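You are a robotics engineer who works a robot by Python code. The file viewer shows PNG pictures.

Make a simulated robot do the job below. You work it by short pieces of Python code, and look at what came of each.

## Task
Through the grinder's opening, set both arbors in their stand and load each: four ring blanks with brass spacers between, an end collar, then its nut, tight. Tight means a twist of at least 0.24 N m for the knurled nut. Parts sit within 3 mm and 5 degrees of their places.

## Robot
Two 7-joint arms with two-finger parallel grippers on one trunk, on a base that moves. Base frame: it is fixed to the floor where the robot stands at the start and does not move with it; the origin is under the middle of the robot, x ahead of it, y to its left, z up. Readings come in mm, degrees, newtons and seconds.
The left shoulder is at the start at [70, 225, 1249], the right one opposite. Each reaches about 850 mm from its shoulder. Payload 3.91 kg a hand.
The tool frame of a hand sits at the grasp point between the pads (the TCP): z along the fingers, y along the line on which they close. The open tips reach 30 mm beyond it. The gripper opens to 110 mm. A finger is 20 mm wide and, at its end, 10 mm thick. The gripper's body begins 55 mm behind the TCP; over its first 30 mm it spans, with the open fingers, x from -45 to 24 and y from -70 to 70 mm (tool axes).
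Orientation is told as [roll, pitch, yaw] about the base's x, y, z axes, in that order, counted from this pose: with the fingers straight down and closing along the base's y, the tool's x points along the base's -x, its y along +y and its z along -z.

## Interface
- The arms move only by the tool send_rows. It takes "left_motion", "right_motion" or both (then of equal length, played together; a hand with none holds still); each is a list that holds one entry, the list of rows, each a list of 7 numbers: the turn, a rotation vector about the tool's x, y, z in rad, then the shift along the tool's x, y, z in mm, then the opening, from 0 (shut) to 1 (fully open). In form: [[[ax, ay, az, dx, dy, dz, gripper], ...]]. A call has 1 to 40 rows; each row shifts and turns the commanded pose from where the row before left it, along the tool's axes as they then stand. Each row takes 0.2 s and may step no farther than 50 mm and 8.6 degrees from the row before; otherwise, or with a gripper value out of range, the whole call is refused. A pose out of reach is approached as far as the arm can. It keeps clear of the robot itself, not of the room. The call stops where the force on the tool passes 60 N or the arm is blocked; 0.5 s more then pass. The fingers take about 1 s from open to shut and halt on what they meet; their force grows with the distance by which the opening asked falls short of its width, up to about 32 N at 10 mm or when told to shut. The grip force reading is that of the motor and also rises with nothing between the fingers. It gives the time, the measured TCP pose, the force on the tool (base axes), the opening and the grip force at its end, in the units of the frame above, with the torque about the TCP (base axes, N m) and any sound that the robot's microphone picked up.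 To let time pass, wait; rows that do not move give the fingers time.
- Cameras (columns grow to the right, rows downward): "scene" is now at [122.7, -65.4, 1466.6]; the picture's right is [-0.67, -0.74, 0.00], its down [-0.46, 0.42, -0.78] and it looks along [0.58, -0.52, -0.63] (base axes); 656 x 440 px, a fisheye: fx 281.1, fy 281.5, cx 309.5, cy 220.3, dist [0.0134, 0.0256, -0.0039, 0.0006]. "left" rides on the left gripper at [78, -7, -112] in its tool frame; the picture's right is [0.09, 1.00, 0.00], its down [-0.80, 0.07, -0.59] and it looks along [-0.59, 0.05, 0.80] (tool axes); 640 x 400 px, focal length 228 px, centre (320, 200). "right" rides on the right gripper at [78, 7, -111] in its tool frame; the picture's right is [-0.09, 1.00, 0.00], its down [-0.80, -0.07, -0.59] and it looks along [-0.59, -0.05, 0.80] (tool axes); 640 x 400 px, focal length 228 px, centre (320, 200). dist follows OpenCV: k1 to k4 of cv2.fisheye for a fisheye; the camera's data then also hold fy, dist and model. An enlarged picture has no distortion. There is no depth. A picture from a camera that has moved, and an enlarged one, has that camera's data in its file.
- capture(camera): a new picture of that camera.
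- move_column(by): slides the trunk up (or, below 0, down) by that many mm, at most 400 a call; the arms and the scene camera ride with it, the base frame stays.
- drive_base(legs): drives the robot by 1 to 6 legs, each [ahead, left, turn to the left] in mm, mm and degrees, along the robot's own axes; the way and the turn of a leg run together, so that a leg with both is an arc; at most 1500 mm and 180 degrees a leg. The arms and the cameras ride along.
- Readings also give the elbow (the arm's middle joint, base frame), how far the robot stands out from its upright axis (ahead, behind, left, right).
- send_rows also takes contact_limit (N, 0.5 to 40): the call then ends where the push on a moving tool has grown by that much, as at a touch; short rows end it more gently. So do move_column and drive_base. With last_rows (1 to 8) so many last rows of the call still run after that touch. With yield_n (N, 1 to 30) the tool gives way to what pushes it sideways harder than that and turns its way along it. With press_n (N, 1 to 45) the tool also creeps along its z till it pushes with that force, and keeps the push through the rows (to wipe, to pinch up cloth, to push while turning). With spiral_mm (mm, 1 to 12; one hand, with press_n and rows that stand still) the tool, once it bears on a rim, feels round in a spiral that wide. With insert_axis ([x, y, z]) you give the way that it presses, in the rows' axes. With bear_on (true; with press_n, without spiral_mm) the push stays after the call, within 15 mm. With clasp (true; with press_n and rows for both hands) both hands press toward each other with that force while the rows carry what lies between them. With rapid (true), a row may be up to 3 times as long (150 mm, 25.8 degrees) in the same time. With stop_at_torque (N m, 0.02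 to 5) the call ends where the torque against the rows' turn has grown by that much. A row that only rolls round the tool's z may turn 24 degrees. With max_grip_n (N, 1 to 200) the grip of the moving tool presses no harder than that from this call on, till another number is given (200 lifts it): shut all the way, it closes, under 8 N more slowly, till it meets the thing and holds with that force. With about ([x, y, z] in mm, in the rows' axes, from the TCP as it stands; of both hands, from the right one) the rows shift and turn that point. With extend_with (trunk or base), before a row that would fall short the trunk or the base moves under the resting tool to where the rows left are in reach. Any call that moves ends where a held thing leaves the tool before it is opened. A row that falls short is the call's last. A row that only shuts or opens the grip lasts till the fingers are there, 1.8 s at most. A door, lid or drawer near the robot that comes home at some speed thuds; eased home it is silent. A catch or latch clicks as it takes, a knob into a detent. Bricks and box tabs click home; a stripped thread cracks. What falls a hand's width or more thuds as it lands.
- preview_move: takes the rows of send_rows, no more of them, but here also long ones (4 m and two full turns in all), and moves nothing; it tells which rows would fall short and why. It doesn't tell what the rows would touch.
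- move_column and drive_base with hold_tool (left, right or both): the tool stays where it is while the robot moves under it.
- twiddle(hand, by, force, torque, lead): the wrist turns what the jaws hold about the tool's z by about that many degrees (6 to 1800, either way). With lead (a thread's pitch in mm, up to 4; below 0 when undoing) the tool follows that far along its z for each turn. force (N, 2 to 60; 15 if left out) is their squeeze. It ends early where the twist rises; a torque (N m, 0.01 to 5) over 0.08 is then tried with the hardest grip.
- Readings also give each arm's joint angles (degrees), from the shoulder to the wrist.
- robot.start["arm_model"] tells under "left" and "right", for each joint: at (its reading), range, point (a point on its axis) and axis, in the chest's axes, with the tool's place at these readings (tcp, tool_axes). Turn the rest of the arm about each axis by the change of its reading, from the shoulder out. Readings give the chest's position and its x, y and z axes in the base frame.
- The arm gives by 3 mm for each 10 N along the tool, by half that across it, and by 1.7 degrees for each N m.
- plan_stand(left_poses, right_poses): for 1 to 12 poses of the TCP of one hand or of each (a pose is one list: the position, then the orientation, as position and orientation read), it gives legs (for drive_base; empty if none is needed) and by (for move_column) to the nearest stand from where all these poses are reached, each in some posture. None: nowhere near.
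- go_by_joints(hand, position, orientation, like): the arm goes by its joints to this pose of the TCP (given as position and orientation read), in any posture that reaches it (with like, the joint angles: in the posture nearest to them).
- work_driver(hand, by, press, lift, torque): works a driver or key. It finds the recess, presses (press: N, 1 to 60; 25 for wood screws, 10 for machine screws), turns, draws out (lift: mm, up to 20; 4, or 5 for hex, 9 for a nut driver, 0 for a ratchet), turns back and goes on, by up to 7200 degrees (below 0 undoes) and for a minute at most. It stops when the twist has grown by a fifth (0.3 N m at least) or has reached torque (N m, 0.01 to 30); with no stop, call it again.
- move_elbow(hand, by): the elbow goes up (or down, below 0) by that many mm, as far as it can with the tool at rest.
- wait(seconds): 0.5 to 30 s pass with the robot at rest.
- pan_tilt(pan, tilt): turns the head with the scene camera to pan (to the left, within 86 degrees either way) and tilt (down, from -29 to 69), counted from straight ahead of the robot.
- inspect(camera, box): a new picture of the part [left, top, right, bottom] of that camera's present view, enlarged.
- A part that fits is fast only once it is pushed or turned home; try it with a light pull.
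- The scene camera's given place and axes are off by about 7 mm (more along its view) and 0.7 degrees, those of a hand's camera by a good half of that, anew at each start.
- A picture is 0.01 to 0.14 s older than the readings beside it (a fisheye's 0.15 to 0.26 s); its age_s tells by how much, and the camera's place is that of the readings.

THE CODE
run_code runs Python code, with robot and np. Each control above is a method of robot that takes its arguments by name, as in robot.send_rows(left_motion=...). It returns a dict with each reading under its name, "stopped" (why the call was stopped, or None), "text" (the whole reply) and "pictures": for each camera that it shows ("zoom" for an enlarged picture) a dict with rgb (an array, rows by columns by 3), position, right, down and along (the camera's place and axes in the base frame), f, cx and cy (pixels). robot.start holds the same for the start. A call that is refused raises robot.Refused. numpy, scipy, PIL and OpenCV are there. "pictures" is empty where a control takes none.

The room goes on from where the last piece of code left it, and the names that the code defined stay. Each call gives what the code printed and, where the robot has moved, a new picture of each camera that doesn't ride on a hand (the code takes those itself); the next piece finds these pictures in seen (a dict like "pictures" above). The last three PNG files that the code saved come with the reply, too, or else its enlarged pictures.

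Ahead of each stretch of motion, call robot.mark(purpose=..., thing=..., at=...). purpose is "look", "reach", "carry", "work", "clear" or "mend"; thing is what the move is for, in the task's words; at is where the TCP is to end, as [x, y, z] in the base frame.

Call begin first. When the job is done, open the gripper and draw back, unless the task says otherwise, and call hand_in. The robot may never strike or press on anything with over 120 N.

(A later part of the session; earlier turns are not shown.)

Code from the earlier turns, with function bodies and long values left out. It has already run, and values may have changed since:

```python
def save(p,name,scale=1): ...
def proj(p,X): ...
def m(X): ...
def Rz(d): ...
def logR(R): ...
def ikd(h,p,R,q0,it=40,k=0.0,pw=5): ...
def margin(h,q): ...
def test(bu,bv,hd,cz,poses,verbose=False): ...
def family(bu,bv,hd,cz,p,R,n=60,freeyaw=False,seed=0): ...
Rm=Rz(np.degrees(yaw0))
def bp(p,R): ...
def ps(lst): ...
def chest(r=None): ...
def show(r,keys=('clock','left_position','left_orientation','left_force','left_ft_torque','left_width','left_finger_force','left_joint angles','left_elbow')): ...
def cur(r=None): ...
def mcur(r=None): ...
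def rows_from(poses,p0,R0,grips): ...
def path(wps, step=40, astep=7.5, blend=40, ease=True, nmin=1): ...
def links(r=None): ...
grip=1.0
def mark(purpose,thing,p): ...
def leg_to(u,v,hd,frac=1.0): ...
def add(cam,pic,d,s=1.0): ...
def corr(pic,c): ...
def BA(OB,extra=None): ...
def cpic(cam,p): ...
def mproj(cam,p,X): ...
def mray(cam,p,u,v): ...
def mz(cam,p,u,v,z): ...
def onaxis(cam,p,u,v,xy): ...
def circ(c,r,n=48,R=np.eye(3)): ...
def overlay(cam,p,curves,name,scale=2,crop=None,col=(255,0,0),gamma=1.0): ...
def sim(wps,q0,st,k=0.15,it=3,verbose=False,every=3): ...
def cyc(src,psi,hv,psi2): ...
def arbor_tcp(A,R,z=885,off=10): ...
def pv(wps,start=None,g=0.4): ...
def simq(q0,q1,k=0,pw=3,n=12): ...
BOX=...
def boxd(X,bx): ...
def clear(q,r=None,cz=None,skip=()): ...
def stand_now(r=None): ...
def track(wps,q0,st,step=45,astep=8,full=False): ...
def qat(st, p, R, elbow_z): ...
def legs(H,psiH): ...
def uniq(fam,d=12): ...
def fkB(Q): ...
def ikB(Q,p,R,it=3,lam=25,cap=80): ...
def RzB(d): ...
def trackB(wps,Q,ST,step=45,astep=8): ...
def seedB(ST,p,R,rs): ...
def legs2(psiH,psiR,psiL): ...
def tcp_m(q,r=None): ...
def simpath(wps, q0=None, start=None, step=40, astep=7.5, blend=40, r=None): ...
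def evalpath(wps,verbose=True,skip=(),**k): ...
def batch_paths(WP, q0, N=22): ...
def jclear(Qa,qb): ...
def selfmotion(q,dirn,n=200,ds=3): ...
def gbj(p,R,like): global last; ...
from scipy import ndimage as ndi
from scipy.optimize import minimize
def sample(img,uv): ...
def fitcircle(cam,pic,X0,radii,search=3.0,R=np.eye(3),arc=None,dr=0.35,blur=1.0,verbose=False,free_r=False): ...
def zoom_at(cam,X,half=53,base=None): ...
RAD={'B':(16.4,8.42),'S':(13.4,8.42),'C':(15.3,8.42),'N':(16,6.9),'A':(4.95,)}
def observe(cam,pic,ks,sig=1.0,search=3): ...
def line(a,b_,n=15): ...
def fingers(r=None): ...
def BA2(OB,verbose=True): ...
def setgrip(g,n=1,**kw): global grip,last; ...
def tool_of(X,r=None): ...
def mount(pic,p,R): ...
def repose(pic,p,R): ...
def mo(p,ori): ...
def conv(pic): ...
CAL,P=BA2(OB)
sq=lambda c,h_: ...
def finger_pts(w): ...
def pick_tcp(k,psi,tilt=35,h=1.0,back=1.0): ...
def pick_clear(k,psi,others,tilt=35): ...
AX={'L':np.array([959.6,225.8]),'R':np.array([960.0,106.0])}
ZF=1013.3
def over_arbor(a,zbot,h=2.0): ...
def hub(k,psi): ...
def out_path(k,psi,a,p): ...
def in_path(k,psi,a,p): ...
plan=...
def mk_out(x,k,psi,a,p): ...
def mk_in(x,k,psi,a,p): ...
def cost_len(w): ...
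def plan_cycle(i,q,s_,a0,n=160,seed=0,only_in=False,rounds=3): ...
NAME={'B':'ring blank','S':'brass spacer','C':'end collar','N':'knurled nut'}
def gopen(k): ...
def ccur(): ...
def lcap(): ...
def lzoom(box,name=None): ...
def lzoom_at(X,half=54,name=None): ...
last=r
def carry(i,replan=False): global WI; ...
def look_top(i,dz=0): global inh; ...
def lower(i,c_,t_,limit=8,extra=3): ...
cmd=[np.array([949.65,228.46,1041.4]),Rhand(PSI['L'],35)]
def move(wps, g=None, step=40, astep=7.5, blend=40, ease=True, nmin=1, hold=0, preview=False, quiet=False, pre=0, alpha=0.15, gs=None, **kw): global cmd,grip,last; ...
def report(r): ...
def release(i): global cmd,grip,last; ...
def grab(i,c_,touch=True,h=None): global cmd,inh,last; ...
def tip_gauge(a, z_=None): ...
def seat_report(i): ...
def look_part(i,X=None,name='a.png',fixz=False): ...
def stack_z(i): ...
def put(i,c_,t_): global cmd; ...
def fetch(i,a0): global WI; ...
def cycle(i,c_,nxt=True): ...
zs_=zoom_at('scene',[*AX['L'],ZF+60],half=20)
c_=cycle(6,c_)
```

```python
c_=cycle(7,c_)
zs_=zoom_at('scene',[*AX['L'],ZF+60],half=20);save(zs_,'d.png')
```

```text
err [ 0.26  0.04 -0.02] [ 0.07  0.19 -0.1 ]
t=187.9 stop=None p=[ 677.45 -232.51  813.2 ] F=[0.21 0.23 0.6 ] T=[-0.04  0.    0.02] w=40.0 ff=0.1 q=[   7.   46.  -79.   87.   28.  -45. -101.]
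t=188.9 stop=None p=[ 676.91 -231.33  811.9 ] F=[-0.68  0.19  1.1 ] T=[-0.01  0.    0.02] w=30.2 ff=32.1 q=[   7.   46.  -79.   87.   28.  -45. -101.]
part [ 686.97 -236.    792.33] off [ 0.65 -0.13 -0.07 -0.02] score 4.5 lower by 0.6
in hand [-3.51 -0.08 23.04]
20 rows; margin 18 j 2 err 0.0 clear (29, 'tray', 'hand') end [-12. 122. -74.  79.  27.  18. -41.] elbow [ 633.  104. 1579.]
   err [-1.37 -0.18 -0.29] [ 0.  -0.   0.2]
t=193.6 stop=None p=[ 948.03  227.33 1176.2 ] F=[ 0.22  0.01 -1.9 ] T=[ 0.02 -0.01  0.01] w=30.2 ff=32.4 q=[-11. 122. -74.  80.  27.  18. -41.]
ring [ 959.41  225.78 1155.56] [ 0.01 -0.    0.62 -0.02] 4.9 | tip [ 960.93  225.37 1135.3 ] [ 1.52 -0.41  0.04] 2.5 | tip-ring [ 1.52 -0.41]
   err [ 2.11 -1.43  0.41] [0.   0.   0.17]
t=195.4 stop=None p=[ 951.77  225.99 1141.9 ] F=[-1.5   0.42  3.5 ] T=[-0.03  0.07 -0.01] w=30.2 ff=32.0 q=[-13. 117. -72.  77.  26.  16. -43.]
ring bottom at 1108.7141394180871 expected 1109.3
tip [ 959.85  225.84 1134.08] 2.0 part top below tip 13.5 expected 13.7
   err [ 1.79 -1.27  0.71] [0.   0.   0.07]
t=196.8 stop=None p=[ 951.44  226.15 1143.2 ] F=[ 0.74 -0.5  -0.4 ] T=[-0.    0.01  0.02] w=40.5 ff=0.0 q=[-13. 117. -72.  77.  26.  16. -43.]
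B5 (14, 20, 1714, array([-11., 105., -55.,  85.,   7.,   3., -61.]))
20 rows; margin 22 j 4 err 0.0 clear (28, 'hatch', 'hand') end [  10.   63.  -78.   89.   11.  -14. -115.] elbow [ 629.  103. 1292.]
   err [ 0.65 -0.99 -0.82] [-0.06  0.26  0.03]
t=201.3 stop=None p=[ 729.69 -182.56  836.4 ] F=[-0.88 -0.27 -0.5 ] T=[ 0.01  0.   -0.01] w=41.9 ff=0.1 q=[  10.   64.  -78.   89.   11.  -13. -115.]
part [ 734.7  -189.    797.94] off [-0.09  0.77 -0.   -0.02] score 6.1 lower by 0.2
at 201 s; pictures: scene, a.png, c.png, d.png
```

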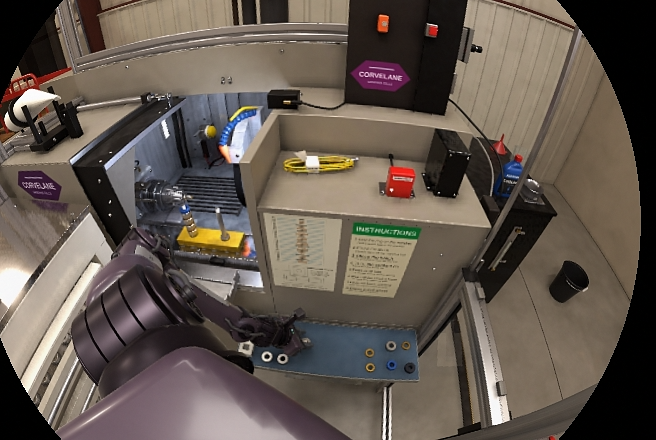

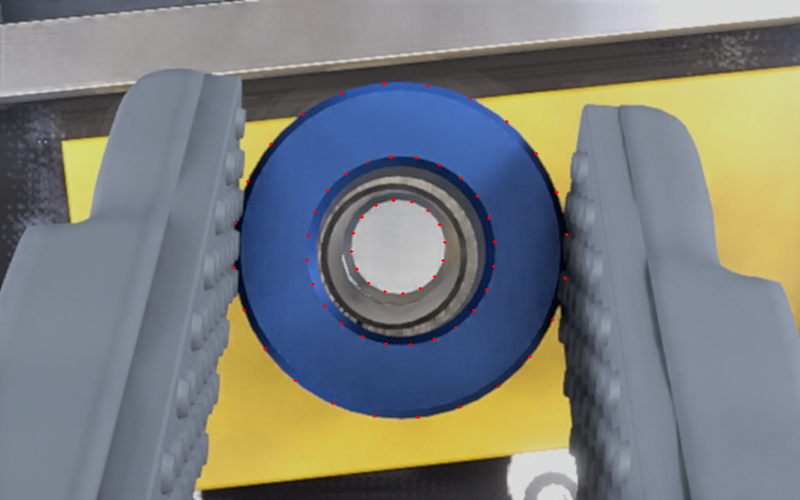

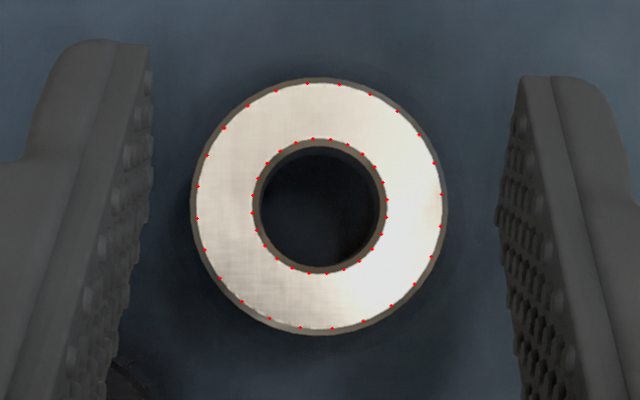

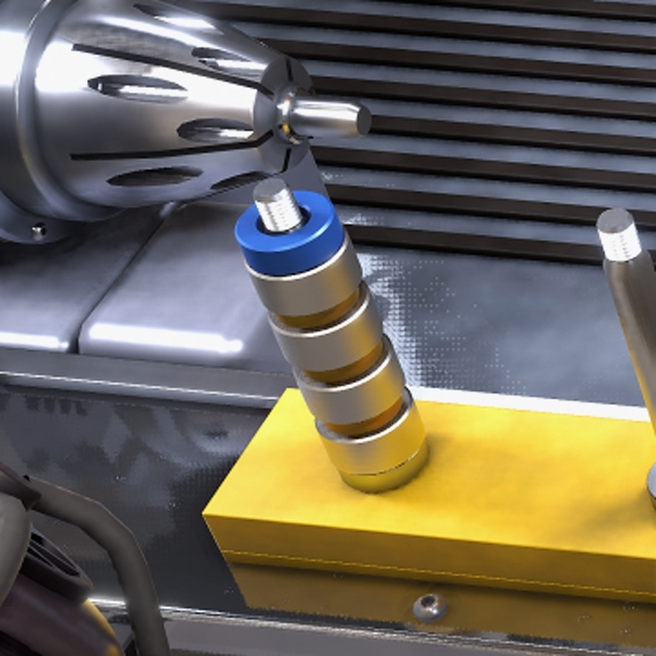

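```python
BOX['stackL']=([942,208,1000],[978,244,1137])
c_=cycle(8,c_)
```

```text
err [ 0.73 -1.19 -0.42] [-0.06  0.26  0.03]
t=202.5 stop=None p=[ 729.85 -182.24  813.8 ] F=[-0.36  0.03  0.1 ] T=[ 0.    0.01 -0.02] w=41.9 ff=0.0 q=[  10.   60.  -78.   83.   12.  -11. -116.]
t=203.5 stop=None p=[ 729.96 -182.63  814.  ] F=[-0.25 -0.37  0.9 ] T=[ 0.01 -0.02  0.01] w=33.2 ff=31.8 q=[  10.   60.  -78.   83.   12.  -11. -116.]
part [ 735.27 -189.64  797.94] off [ 0.58 -0.64 -0.08 -0.05] score 6.3 lower by 0.9
in hand [-0.81 -0.13 19.23]
18 rows; margin 15 j 2 err 0.0 clear (20, 'tray', 'hand') end [ -3. 127. -62.  97.   8.  11. -51.] elbow [ 612.  104. 1606.]
   err [ 0.36  0.68 -0.62] [-0.08  0.02  0.04]
t=207.9 stop=None p=[ 950.31  109.24 1176.9 ] F=[ 0.91 -0.4  -1.  ] T=[-0.    0.01  0.02] w=33.2 ff=31.8 q=[ -2. 126. -62.  97.   9.  11. -52.]
ring [ 960.04  106.1  1161.21] [-0.01 -0.   -0.09 -0.05] 5.5 | tip [ 960.16  106.69 1135.3 ] [0.11 0.59 0.01] 2.2 | tip-ring [0.11 0.59]
t=214.1 stop=stopped in row 27 (left hand): the force on the tool changed by as much as was asked; the commanded pose now lies on the row's line, as far along as the tool got p=[ 950.26  109.33 1048.5 ] F=[-0.45 -0.83  1.2 ] T=[-0.01  0.03  0.01] w=33.2 ff=32.3 q=[ -8. 105. -57.  85.   7.   4. -61.]
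ring bottom at 1014.284333983112 expected 1013.3
tip [ 960.66  106.01 1135.22] 2.8 part top below tip 102.9 expected 104.0
   err [1.14 0.09 0.9 ] [-0.15  0.04 -0.02]
t=215.2 stop=None p=[ 951.14  108.79 1050.4 ] F=[ 0.88 -0.54 -0.8 ] T=[ 0.01 -0.    0.  ] w=42.4 ff=0.1 q=[ -8. 105. -57.  85.   7.   4. -61.]
S4 (14, 24, 1950, array([-13., 109., -55.,  87.,   9.,   4., -58.]))
22 rows; margin 18 j 4 err 0.0 clear (24, 'stackL', 'hand') end [  21.   27.  -74.   74.   13.  -54. -100.] elbow [ 601.  -55. 1185.]
   err [ 0.98 -0.49  0.78] [ 0.08 -0.03 -0.04]
t=220.7 stop=None p=[ 715.97 -395.75  838.  ] F=[-0.14  0.04  0.9 ] T=[ 0.03  0.01 -0.01] w=36.0 ff=0.0 q=[  21.   28.  -74.   75.   13.  -54. -100.]
part [ 724.44 -399.98  787.83] off [ 0.04 -1.3  -0.13 -0.04] score 5.1 lower by 1.4
at 221 s; pictures: scene, b.png, a.png, c.png
```

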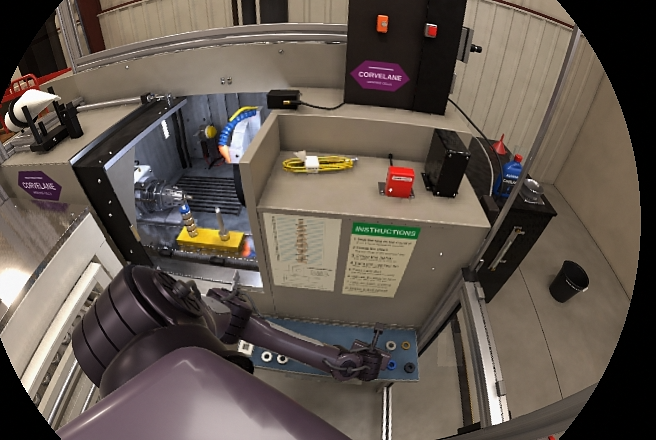

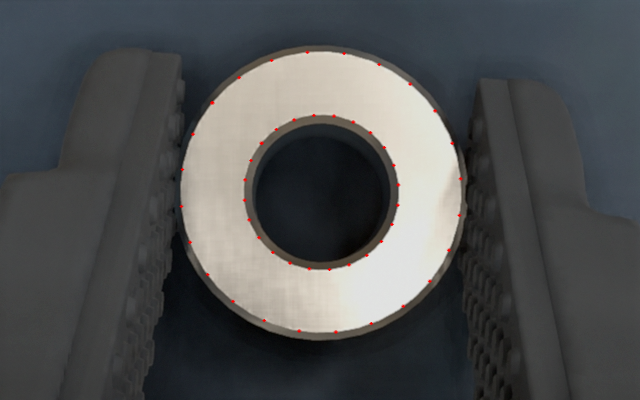

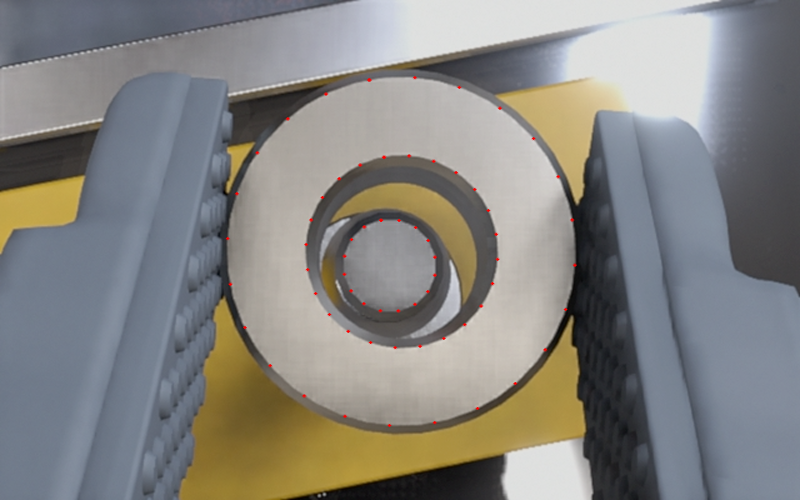

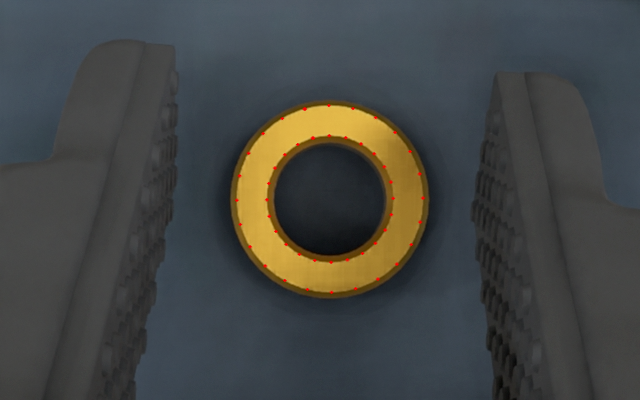

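```python
c_=cycle(9,c_)
```

```text
err [ 0.07 -1.71 -1.92] [ 0.08 -0.03 -0.04]
t=221.9 stop=None p=[ 715.37 -398.37  810.3 ] F=[-0.21  0.57  0.2 ] T=[ 0.01 -0.03  0.03] w=36.0 ff=0.0 q=[ 21.  24. -75.  67.  14. -50. -99.]
t=222.7 stop=None p=[ 714.96 -398.03  810.5 ] F=[ 0.13 -0.84 -0.1 ] T=[ 0.02  0.01 -0.01] w=26.6 ff=32.4 q=[ 21.  24. -75.  67.  14. -50. -99.]
part [ 724.94 -400.34  787.83] off [ 0.5  -0.36 -0.01  0.05] score 5.5 lower by -0.2
in hand [-5.46 -0.07 25.6 ]
23 rows; margin 15 j 2 err 0.0 clear (23, 'tray', 'hand') end [ -5. 127. -62.  96.  10.  10. -51.] elbow [ 617.   99. 1606.]
   err [-0.72 -0.77 -2.  ] [-0.18 -0.05 -0.11]
t=228.6 stop=None p=[ 949.4   107.81 1173.4 ] F=[ 0.6   0.57 -0.3 ] T=[ 0.01 -0.    0.01] w=26.6 ff=31.9 q=[ -5. 126. -62.  97.  11.  10. -51.]
ring [ 959.94  105.86 1151.  ] [ 0.05 -0.01 -0.02  0.04] 4.9 | tip [ 960.79  106.75 1135.3 ] [0.85 0.89 0.09] 2.5 | tip-ring [0.85 0.89]
   err [1.25 0.45 0.3 ] [-0.29 -0.22 -0.16]
t=233.6 stop=None p=[ 951.48  109.21 1062.7 ] F=[-0.87 -1.52  5.  ] T=[-0.08  0.    0.01] w=26.6 ff=32.1 q=[-10. 108. -57.  86.   9.   5. -59.]
ring bottom at 1030.653334180711 expected 1031.3
tip [ 960.37  106.56 1134.66] 2.8 part top below tip 96.4 expected 96.0
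   err [ 1.17  3.05 -0.5 ] [-0.13  0.05 -0.3 ]
t=234.3 stop=None p=[ 951.4  111.8 1062.9] F=[-0.56  0.38  0.8 ] T=[-0.02  0.01  0.04] w=35.8 ff=0.3 q=[-10. 108. -57.  86.   9.   5. -59.]
B2 (15, 21, 1514, array([ -9., 109., -57.,  88.,   8.,   4., -59.]))
19 rows; margin 19 j 4 err 0.0 clear (24, 'stackL', 'hand') end [   4.   68.  -86.   94.   27.  -15. -116.] elbow [ 616.  123. 1309.]
   err [ 1.28  2.84 -0.52] [-0.41  0.2   0.21]
t=238.7 stop=None p=[ 663.2  -117.81  836.7 ] F=[ 0.72 -0.06  0.2 ] T=[ 0.01 -0.03 -0.01] w=41.7 ff=0.0 q=[   2.   68.  -85.   94.   28.  -13. -115.]
part [ 667.71 -130.38  797.92] off [-0.37 -1.83  0.01 -0.02] score 6.3 lower by 0.1
at 239 s; pictures: scene, b.png, a.png, c.png
```

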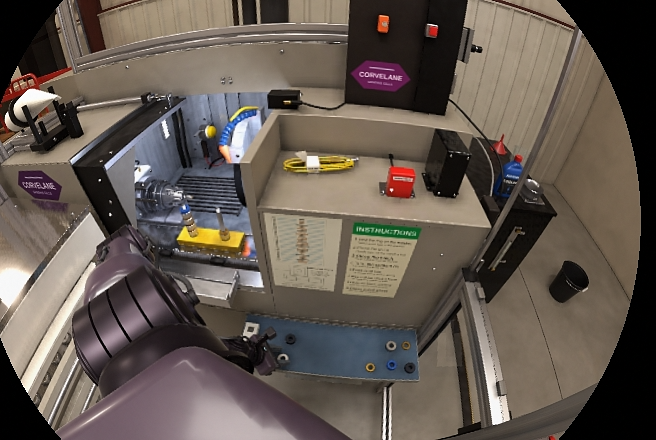

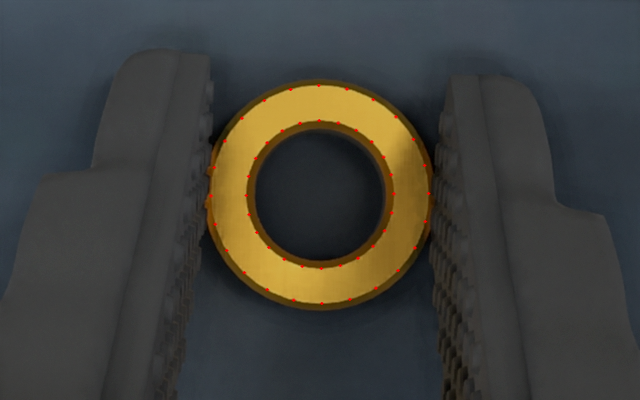

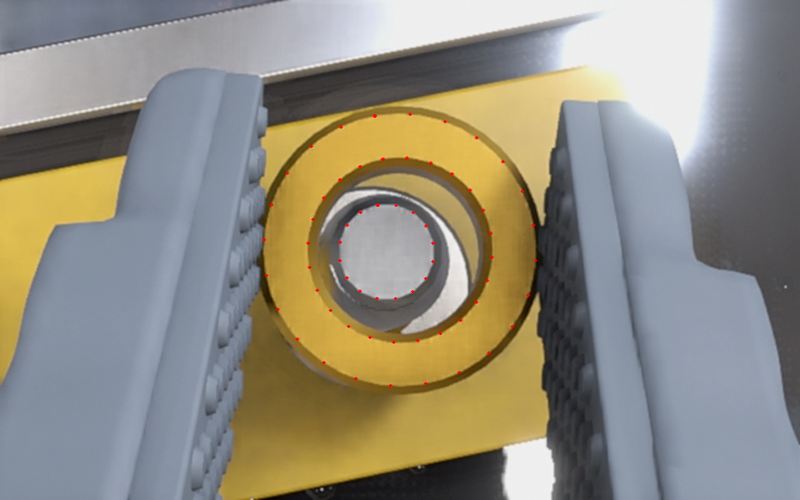

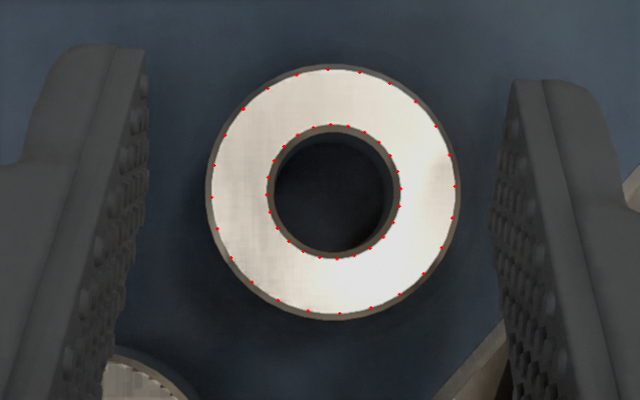

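```python
c_=cycle(10,c_)
```

```text
err [ 0.67 -0.01 -2.32] [-0.41  0.2   0.21]
t=239.8 stop=None p=[ 662.4  -122.73  811.9 ] F=[-0.45  1.01 -0.3 ] T=[0.   0.01 0.02] w=41.7 ff=0.1 q=[   2.   63.  -85.   88.   28.  -12. -115.]
t=241.0 stop=None p=[ 661.96 -122.75  813.6 ] F=[ 0.65 -0.55  2.4 ] T=[ 0.01 -0.02 -0.02] w=33.4 ff=32.0 q=[   2.   63.  -85.   88.   28.  -12. -116.]
part [ 667.91 -130.32  797.92] off [ 0.19  0.06  0.02 -0.01] score 6.4 lower by -0.1
in hand [-1.19 -0.12 18.65]
17 rows; margin 14 j 2 err 0.0 clear (21, 'tray', 'hand') end [ -4. 127. -61.  96.   9.  11. -51.] elbow [ 613.  101. 1605.]
   err [-0.55  0.11 -0.16] [0.18 0.05 0.11]
t=245.2 stop=None p=[ 950.03  108.51 1177.1 ] F=[-0.07 -0.5  -0.8 ] T=[-0.    0.01  0.  ] w=33.4 ff=31.6 q=[ -4. 127. -62.  96.  10.  11. -51.]
ring [ 959.92  106.02 1161.27] [ 0.01 -0.01  0.    0.01] 5.5 | tip [ 960.51  104.81 1135.3 ] [ 0.59 -1.2   0.04] 2.3 | tip-ring [ 0.59 -1.2 ]
   err [ 1.17 -1.04  1.44] [0.24 0.02 0.05]
t=250.0 stop=None p=[ 951.85  107.12 1073.7 ] F=[-0.56  0.38  0.  ] T=[0.01 0.06 0.01] w=33.0 ff=31.3 q=[-10. 110. -57.  88.   8.   4. -58.]
ring bottom at 1039.7217441898044 expected 1039.3
tip [ 960.76  105.43 1134.17] 2.6 part top below tip 77.7 expected 78.0
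   err [ 2.31 -1.18  0.02] [ 0.12  0.04 -0.01]
t=251.2 stop=None p=[ 953.16  106.83 1073.5 ] F=[0.21 0.23 0.4 ] T=[-0.01  0.    0.  ] w=42.0 ff=0.1 q=[-10. 110. -56.  88.   8.   4. -58.]
S5 (13, 25, 1861, array([-14., 114., -55.,  90.,  11.,   4., -54.]))
22 rows; margin 17 j 4 err 0.0 clear (24, 'stackL', 'hand') end [  17.   26.  -77.   78.   21.  -54. -108.] elbow [ 585.  -48. 1178.]
   err [1.2  0.89 0.38] [ 0.07 -0.03 -0.04]
t=256.6 stop=None p=[ 666.46 -397.04  837.6 ] F=[ 0.26  0.15 -0.3 ] T=[-0.01 -0.02 -0.01] w=36.0 ff=0.0 q=[  17.   27.  -77.   78.   22.  -54. -108.]
part [ 673.89 -402.98  787.87] off [-0.45 -0.83 -0.07 -0.01] score 5.2 lower by 0.7
at 257 s; pictures: scene, b.png, a.png, c.png
```

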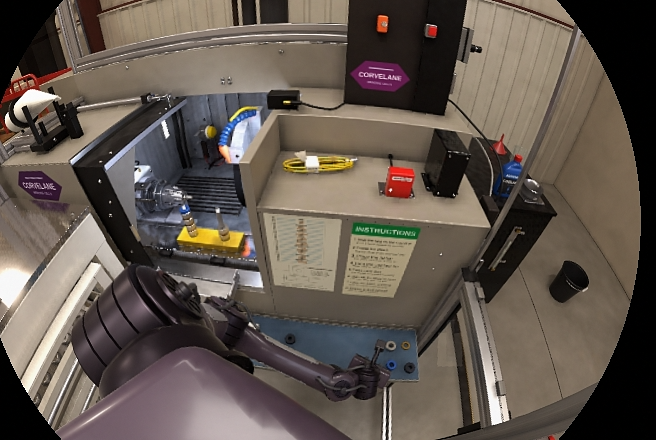

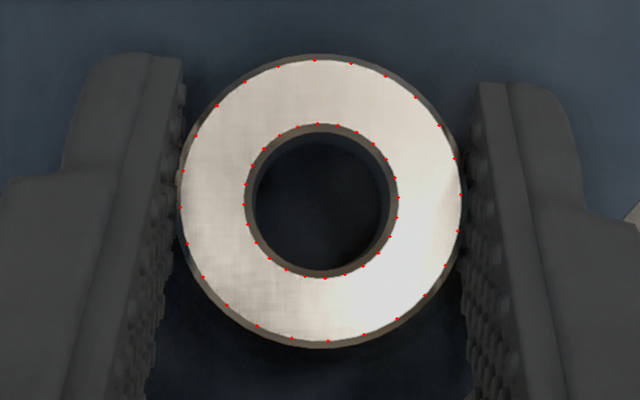

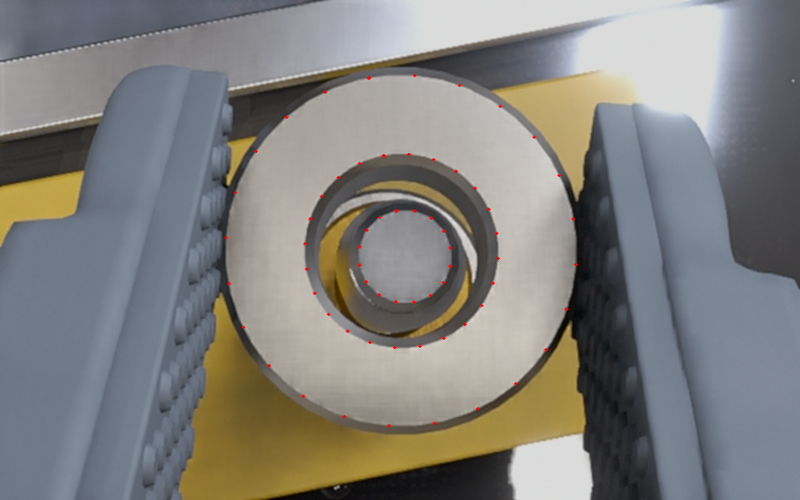

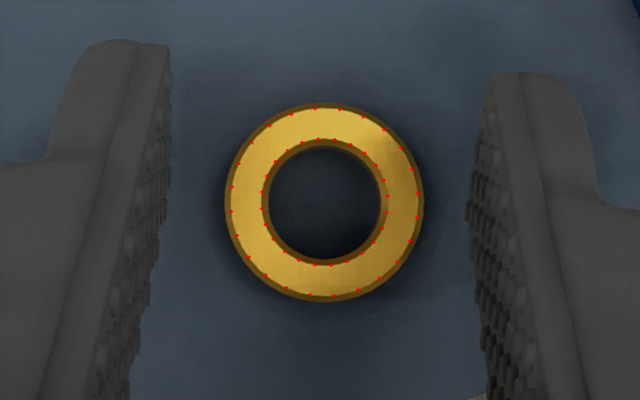

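```python
c_=cycle(11,c_)
```

```text
err [ 0.66 -0.97 -0.72] [ 0.07 -0.03 -0.04]
t=258.4 stop=None p=[ 665.75 -399.85  811.5 ] F=[ 0.22  1.04 -0.2 ] T=[ 0.02 -0.01  0.01] w=36.0 ff=0.2 q=[  17.   23.  -78.   72.   21.  -50. -107.]
t=259.6 stop=None p=[ 665.27 -400.23  812.2 ] F=[-0.74 -0.53  0.7 ] T=[ 0.   -0.01  0.  ] w=26.6 ff=32.0 q=[  17.   23.  -77.   72.   21.  -50. -107.]
part [ 674.53 -403.29  787.87] off [ 0.64 -0.31 -0.08 -0.01] score 5.8 lower by 0.6
in hand [-5.49 -0.07 25.75]
23 rows; margin 14 j 2 err 0.0 clear (29, 'tray', 'hand') end [ -8. 128. -61.  96.  13.  10. -49.] elbow [ 622.   90. 1609.]
   err [-0.06 -1.24 -0.25] [ 0.21 -0.16 -0.03]
t=265.5 stop=None p=[ 950.    107.35 1175.3 ] F=[-0.54 -0.88 -0.4 ] T=[-0.01 -0.   -0.02] w=26.6 ff=32.2 q=[ -9. 128. -62.  97.  14.  10. -48.]
ring [ 960.05  105.82 1151.27] [ 0.05 -0.01 -0.09  0.  ] 4.7 | tip [ 960.75  106.4  1135.3 ] [0.7  0.58 0.03] 2.5 | tip-ring [0.7  0.58]
   err [ 1.11 -0.5   1.86] [ 0.13 -0.33 -0.12]
t=269.5 stop=None p=[ 951.26  108.17 1090.4 ] F=[-1.18 -0.55  3.4 ] T=[-0.03 -0.03  0.02] w=26.5 ff=32.2 q=[-14. 114. -56.  89.  12.   5. -54.]
ring bottom at 1058.209012659084 expected 1057.3
tip [ 960.82  106.29 1133.68] 2.4 part top below tip 69.4 expected 70.0
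   err [ 1.59 -0.11 -1.64] [ 0.07 -0.21 -0.18]
t=271.1 stop=None p=[ 951.73  108.55 1087.9 ] F=[-0.3  -0.28  0.1 ] T=[-0.03  0.03  0.02] w=35.7 ff=0.1 q=[-14. 114. -56.  89.  12.   5. -55.]
B1 (14, 21, 1367, array([-10., 115., -58.,  91.,  10.,   5., -55.]))
16 rows; margin 16 j 4 err 0.0 clear (27, 'stackL', 'hand') end [ -0.  62. -87.  97.  41. -46. -88.] elbow [ 601.  116. 1280.]
   err [ 0.71 -0.66 -1.52] [-0.02 -0.2  -0.1 ]
t=274.7 stop=None p=[657.45 -78.15 835.7 ] F=[ 0.18 -0.93  0.4 ] T=[-0.   -0.01  0.  ] w=41.4 ff=0.0 q=[ -2.  62. -85.  96.  41. -45. -88.]
part [667.2  -79.08 797.91] off [ 0.48 -0.72 -0.01 -0.02] score 5.9 lower by 0.2
at 275 s; pictures: scene, b.png, a.png, c.png
```

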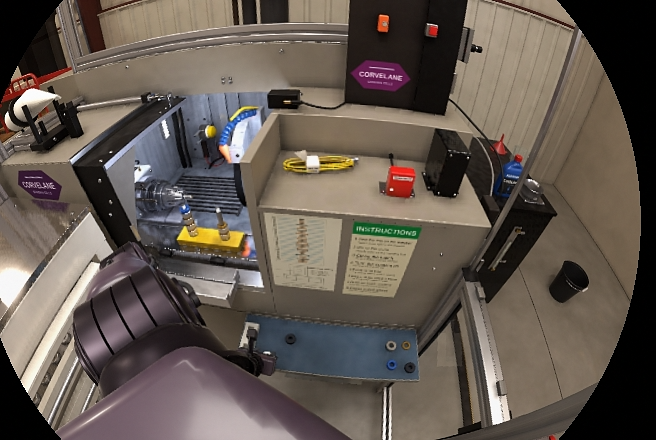

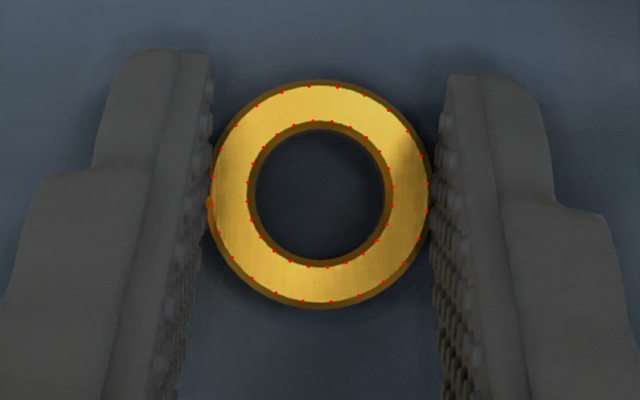

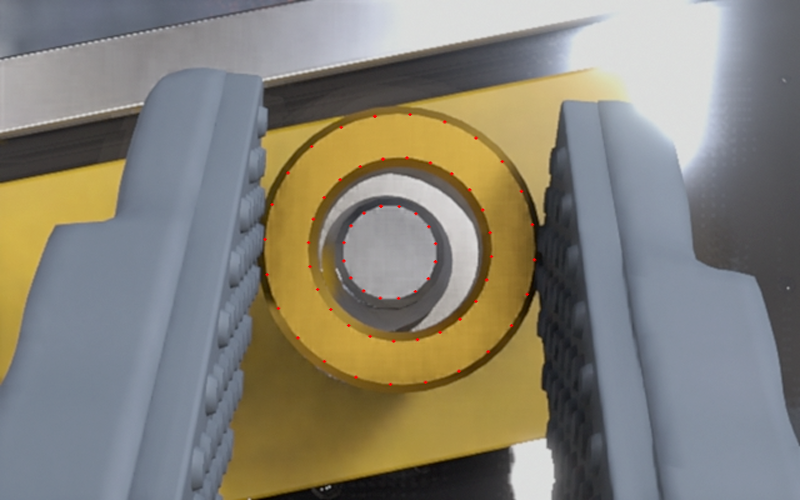

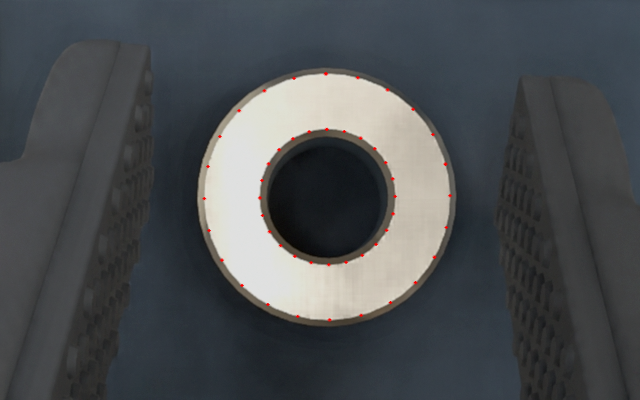

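```python
cycle(12,c_,nxt=False)
i=13;k,a,psi=plan[i];(wo,WI),inf=plan_cycle(i,np.array(last['left_joint angles']),tuple(cmd),'R');print(k,inf)
w=wo[0]+[pick_tcp(k,psi,h=-2)]
evalpath(w,start=tuple(cmd),blend=wo[1]+[0],skip=('shelf','stand'));_=move(w,blend=wo[1]+[0],preview=True)
```

```text
err [-0.31  0.52 -2.62] [-0.02 -0.2  -0.  ]
t=275.8 stop=None p=[657.21 -77.72 811.6 ] F=[-0.03 -0.36 -0.3 ] T=[0.   0.   0.01] w=41.4 ff=0.1 q=[ -2.  58. -84.  90.  40. -44. -87.]
t=276.9 stop=None p=[656.57 -78.42 812.5 ] F=[-0.62 -0.12  1.6 ] T=[0.05 0.02 0.  ] w=33.1 ff=32.1 q=[ -2.  58. -84.  91.  40. -43. -86.]
part [667.68 -78.96 797.91] off [ 0.48  0.12 -0.05 -0.04] score 6.4 lower by 0.6
in hand [-0.76 -0.09 18.91]
16 rows; margin 13 j 2 err 0.0 clear (24, 'tray', 'hand') end [ -8. 128. -61.  97.  12.  10. -49.] elbow [ 620.   92. 1609.]
   err [ 1.08 -0.67 -0.52] [ 0.08 -0.02  0.06]
t=280.9 stop=None p=[ 951.18  107.9  1176.7 ] F=[-0.31  0.97 -0.3 ] T=[-0.   -0.01  0.  ] w=33.1 ff=31.7 q=[ -6. 127. -62.  96.  11.  11. -50.]
ring [ 960.19  105.89 1161.22] [ 0.02 -0.02 -0.06 -0.03] 5.6 | tip [ 959.74  105.49 1135.3 ] [-0.44 -0.4   0.04] 2.2 | tip-ring [-0.44 -0.4 ]
   err [-0.67  0.23  1.78] [ 0.02 -0.21 -0.05]
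t=284.5 stop=None p=[ 949.35  108.7  1100.  ] F=[-0.04 -0.14  1.4 ] T=[0.03 0.01 0.01] w=33.1 ff=31.8 q=[-10. 115. -58.  90.  10.   6. -55.]
ring bottom at 1066.113753204848 expected 1065.3
tip [ 959.94  105.65 1133.73] 2.3 part top below tip 51.2 expected 52.0
   err [ 0.15 -0.89 -0.39] [-0.12 -0.04 -0.06]
t=285.7 stop=None p=[ 950.08  107.62 1099.1 ] F=[0.09 0.05 0.  ] T=[ 0.02  0.02 -0.02] w=42.0 ff=0.0 q=[-10. 115. -58.  91.  11.   5. -55.]
S6 (14, 21, 2128, array([ -7., 118., -60.,  93.,   9.,   6., -55.]))
26 rows; margin 16 j 4 err 0.0 clear (21, 'fence', 'hand') end [  34.    8.  -75.   40.   -2.  -30. -108.] elbow [ 597. -173. 1195.]
26 rows: every row is in reach
at 286 s; pictures: scene, b.png, a.png
```

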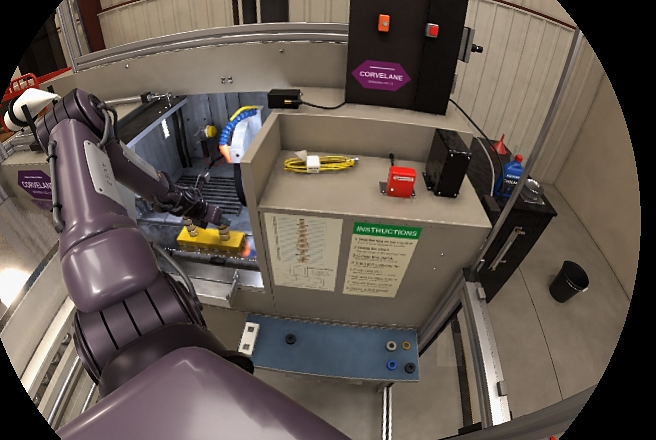

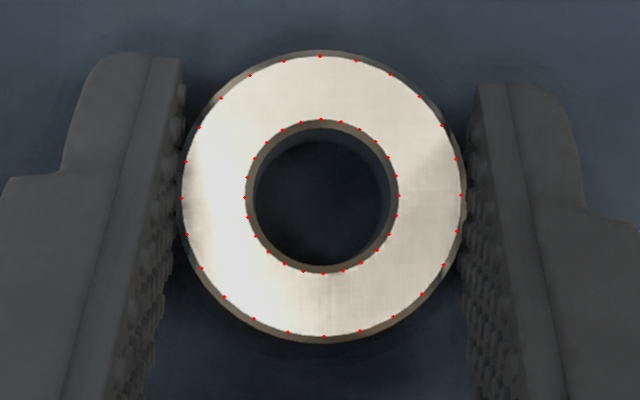

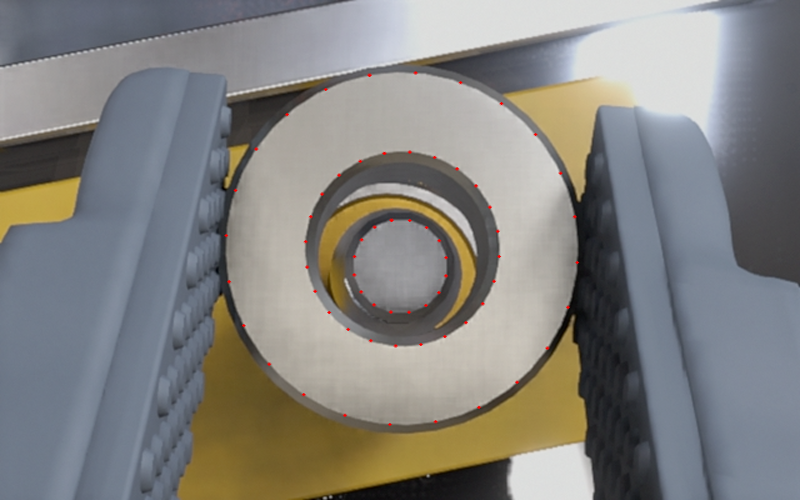

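```python
c_=fetch(13,'R')
save(lcap(),'a.png',1.5)
```

```text
S6 (14, 21, 2128, array([ -7., 118., -60.,  93.,   9.,   6., -55.]))
25 rows; margin 16 j 4 err 0.0 clear (21, 'fence', 'hand') end [  34.   13.  -74.   51.   -4.  -36. -108.] elbow [ 612. -151. 1197.]
   err [ 0.44 -0.49 -0.12] [-0.01 -0.26  0.32]
t=291.7 stop=None p=[ 750.33 -515.21  837.1 ] F=[-0.17 -0.1  -0.2 ] T=[-0.01 -0.   -0.02] w=36.1 ff=0.1 q=[  33.   14.  -73.   52.   -3.  -36. -108.]
part [ 757.09 -522.06  787.86] off [-0.24 -0.63  0.38 -0.53] score 4.1 lower by 1.2
at 292 s; pictures: scene, c.png, a.png
```

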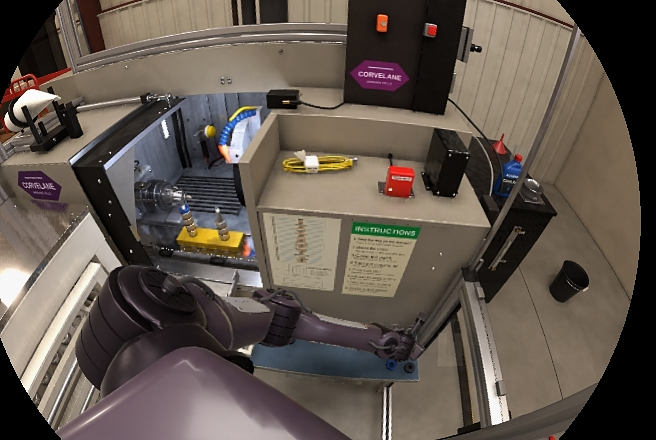

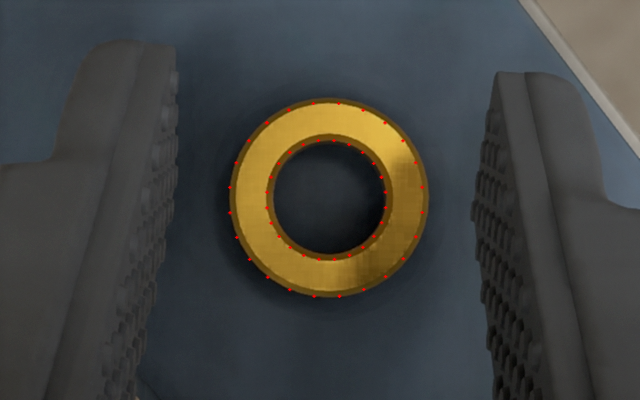

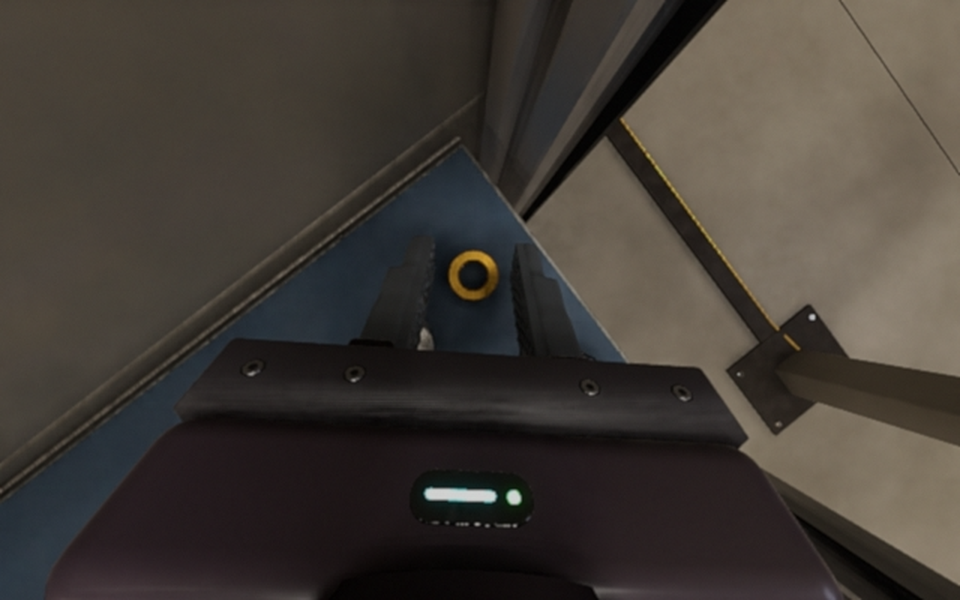

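```python
cmd[0]=cmd[0]-[0,0,.96]
def fitring(pic,X0,radii,search=3.0,dr=.25):
    img=ndi.gaussian_filter(np.sqrt(np.asarray(pic['rgb'],float)),(1,1,0));cp=cpic('left',pic)
    t=np.linspace(0,2*np.pi,72,endpoint=False);D=np.stack([np.cos(t),np.sin(t),0*t],1)
    def sc(d):
        c=np.array(X0)+[d[0],d[1],0];s=0
        for r,sg in zip(radii,(1,-1)):
            r=r*(1+d[2]/170);a=sample(img,proj(cp,(c+D*(r+dr))@Rm.T)).sum(1);b_=sample(img,proj(cp,(c+D*(r-dr))@Rm.T)).sum(1)
            g=sg*(b_-a);s+=(np.sign(g)*np.sqrt(np.abs(g))).mean()
        return -s
    g=np.arange(-search,search+.01,.33);best=min((sc((a,b_,0)),a,b_) for a in g for b_ in g);x0=np.array([best[1],best[2],0.])
    s=minimize(sc,x0,method='Nelder-Mead',options=dict(xatol=.01,fatol=1e-4,initial_simplex=np.vstack([x0,x0+np.diag([.2,.2,1])])))
    return np.array(X0)+[s.x[0],s.x[1],0],-s.fun,s.x
def look_part(i,X=None,name='a.png',fixz=False):
    k=plan[i][0];X=P[k] if X is None else X
    z_=lzoom_at(X);c_,s,x=fitring(z_,X,RAD[k[0]])
    cam=m(cpic('left',z_)['position']);sc=1+x[2]/170;dzc=(cam[2]-c_[2])*(1/sc-1)
    print('part',c_,'off',x[:2],'score',round(s,1),'lower by',round(dzc,1))
    overlay('left',z_,[circ(c_,r*sc,24) for r in RAD[k[0]]],name,1.0,gamma=.8)
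    if fixz and abs(dzc)<4: cmd[0]=cmd[0]+[0,0,.8*dzc]
    return c_
c_=look_part(13,fixz=True)
```

```text
part [ 757.1  -522.65  787.86] off [-0.23 -1.22] score 6.1 lower by 0.8
at 292 s; pictures: a.png
```

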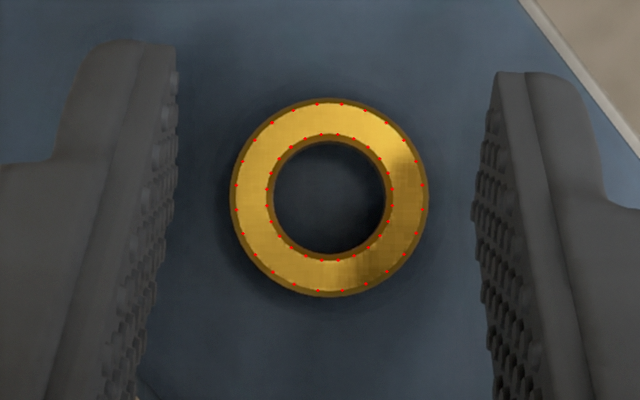

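```python
c_=cycle(13,c_)
```

```text
err [ 0.67 -0.9  -1.22] [ 0.18 -0.17 -0.23]
t=293.0 stop=None p=[ 750.55 -517.04  811.  ] F=[0.1  0.63 0.1 ] T=[ 0.01 -0.02 -0.01] w=36.1 ff=0.0 q=[  33.    9.  -75.   42.   -2.  -30. -109.]
t=293.7 stop=None p=[ 750.09 -516.84  811.3 ] F=[ 1.3  -0.07  0.6 ] T=[-0.02  0.02 -0.02] w=26.5 ff=31.9 q=[  33.    9.  -75.   42.   -2.  -31. -109.]
part [ 757.74 -523.19  787.86] off [ 0.65 -0.55] score 6.9 lower by 0.5
in hand [-5.35 -0.05 25.77]
25 rows; margin 15 j 2 err 0.0 clear (20, 'fence', 'hand') end [ -4. 126. -62.  96.   9.  11. -51.] elbow [ 614.  101. 1605.]
   err [ 0.12 -1.61 -1.58] [0.  0.  0.1]
t=300.0 stop=None p=[ 950.06  107.04 1173.9 ] F=[-0.03 -0.36 -0.7 ] T=[ 0.    0.   -0.02] w=26.7 ff=31.8 q=[ -4. 126. -62.  97.   9.  10. -51.]
ring [ 960.08  105.75 1151.06] [ 0.06 -0.01 -0.07  0.01] 4.8 | tip [ 959.9   106.03 1135.3 ] [-0.17  0.28  0.08] 2.5 | tip-ring [-0.17  0.28]
   err [ 1.95 -0.87  1.02] [ 0.08 -0.33  0.2 ]
t=303.0 stop=None p=[ 951.82  107.79 1115.5 ] F=[ 0.95 -0.27  3.5 ] T=[ 0.02 -0.08  0.05] w=26.7 ff=32.4 q=[ -7. 117. -60.  92.   9.   6. -55.]
ring bottom at 1083.3737051411397 expected 1083.3
tip [ 960.1   105.84 1134.17] 2.2 part top below tip 43.9 expected 44.0
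   err [ 0.72 -0.3  -0.98] [-0.    0.31 -0.27]
t=303.7 stop=None p=[ 950.58  108.36 1114.5 ] F=[ 0.1  -0.17 -0.6 ] T=[-0.01  0.02 -0.06] w=35.8 ff=0.0 q=[ -7. 117. -60.  92.   9.   7. -55.]
B8 (14, 20, 1943, array([ -8., 119., -60.,  93.,  10.,   7., -54.]))
24 rows; margin 15 j 4 err 0.0 clear (28, 'tray', 'hand') end [ 28.  18. -74.  61.   4. -49. -99.] elbow [ 607. -117. 1188.]
   err [-1.55  0.67 -0.72] [ 0.08  0.18 -0.  ]
t=309.6 stop=None p=[ 739.32 -462.91  836.5 ] F=[-0.53  0.74  0.7 ] T=[ 0.   -0.01  0.01] w=41.6 ff=0.2 q=[ 28.  18. -73.  62.   4. -49. -99.]
part [ 751.46 -469.72  797.9 ] off [ 1.52 -1.9 ] score 7.6 lower by -0.1
at 310 s; pictures: scene, b.png, a.png, c.png
```

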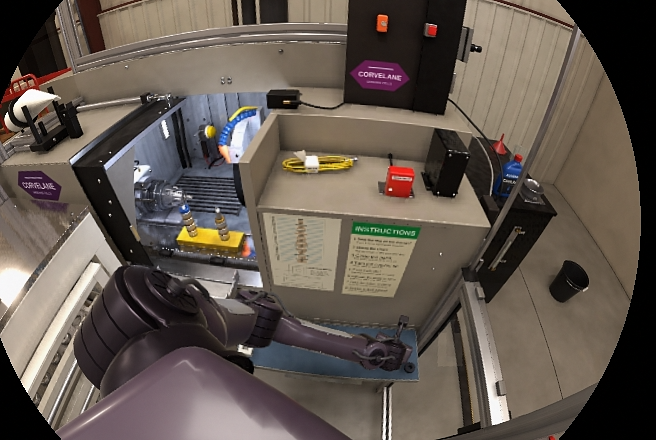

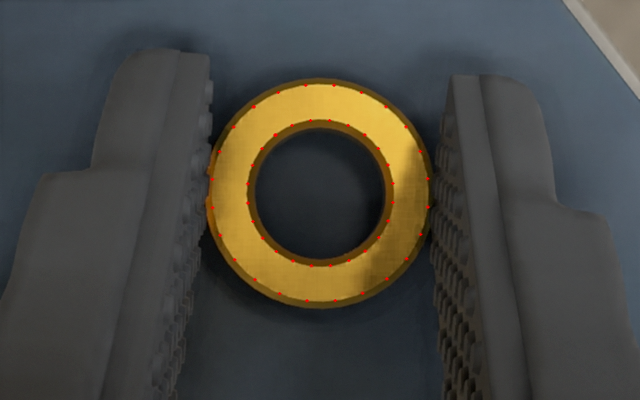

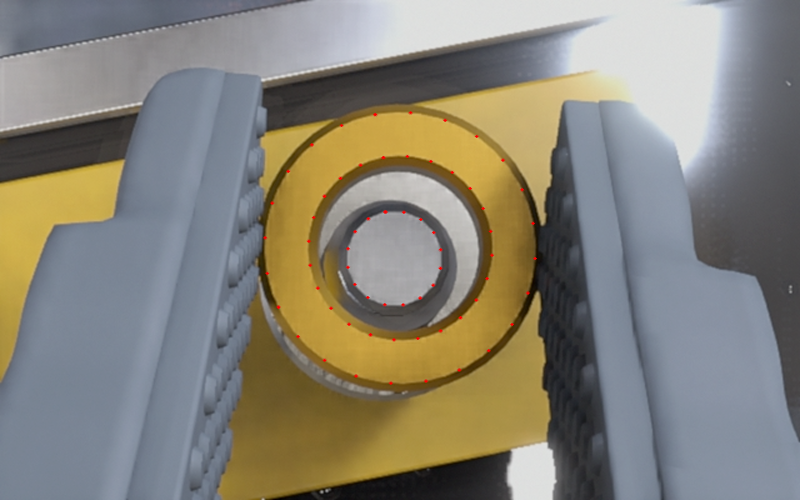

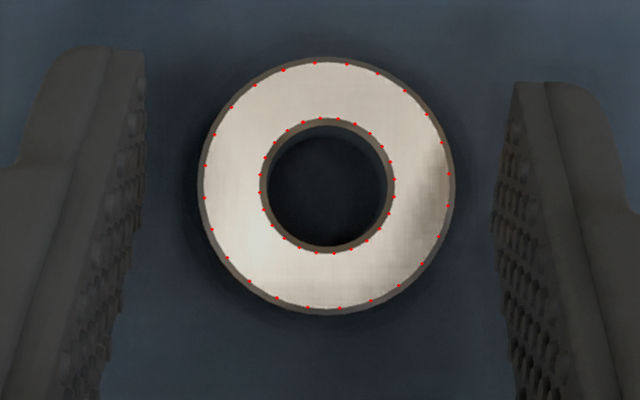

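```python
c_=cycle(14,c_)
zn=lzoom_at(P['N2'],name='d.png')
```

```text
err [-2.   -0.9  -1.12] [ 0.08  0.18 -0.  ]
t=311.0 stop=None p=[ 740.66 -466.52  813.1 ] F=[ 1.39 -0.02  0.8 ] T=[ 0.    0.   -0.01] w=41.6 ff=0.0 q=[ 28.  15. -74.  54.   5. -45. -99.]
t=312.0 stop=None p=[ 740.58 -466.79  813.4 ] F=[-0.08 -0.27  0.3 ] T=[0.02 0.01 0.01] w=33.2 ff=32.2 q=[ 28.  14. -74.  54.   5. -45. -99.]
part [ 750.57 -469.48  797.9 ] off [-0.9   0.24] score 7.8 lower by 0.3
in hand [-1.87 -0.09 18.4 ]
24 rows; margin 14 j 2 err 0.0 clear (22, 'tray', 'hand') end [ -6. 127. -61.  96.  11.  11. -50.] elbow [ 617.   95. 1607.]
   err [ 2.03 -1.24  0.25] [-0.29 -0.13  0.03]
t=317.5 stop=None p=[ 953.29  107.01 1177.7 ] F=[ 0.6  -0.46 -1.  ] T=[-0.03  0.02 -0.01] w=33.2 ff=31.8 q=[ -5. 127. -62.  96.  10.  11. -50.]
ring [ 960.36  105.78 1161.34] [ 0.05 -0.02 -0.04 -0.02] 5.6 | tip [ 959.74  106.21 1135.3 ] [-0.62  0.43  0.04] 2.2 | tip-ring [-0.62  0.43]
   err [0.85 1.18 3.26] [-0.25 -0.11  0.02]
t=320.1 stop=None p=[ 952.   109.5 1127.7] F=[-0.68 -1.64  3.4 ] T=[-0.05  0.05 -0.02] w=33.2 ff=31.9 q=[ -8. 119. -60.  92.  10.   8. -53.]
ring bottom at 1093.5860254400395 expected 1091.3
tip [ 959.96  105.91 1133.9 ] 2.2 part top below tip 25.6 expected 26.0
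   err [ 1.78 -0.48  0.06] [-0.35  0.12  0.11]
t=322.2 stop=None p=[ 952.93  107.84 1125.5 ] F=[-0.2  -0.46 -0.5 ] T=[ 0.04 -0.01 -0.02] w=41.7 ff=0.1 q=[ -8. 119. -60.  92.  10.   7. -53.]
C2 (15, 19, 1970, array([ -2., 121., -62.,  95.,   7.,   8., -55.]))
25 rows; margin 18 j 2 err 0.0 clear (21, 'tray', 'hand') end [ 25.  14. -78.  65.  14. -58. -99.] elbow [ 583. -121. 1175.]
   err [-0.01  0.79 -1.42] [ 0.22  0.13 -0.39]
t=328.3 stop=None p=[ 676.3  -466.05  835.8 ] F=[ 0.51 -0.29 -0.3 ] T=[-0.    0.01 -0.01] w=40.0 ff=0.1 q=[ 25.  15. -78.  66.  14. -58. -99.]
part [ 685.96 -472.83  792.32] off [ 0.24 -2.57] score 5.3 lower by 0.2
at 328 s; pictures: scene, a.png, c.png, d.png
```

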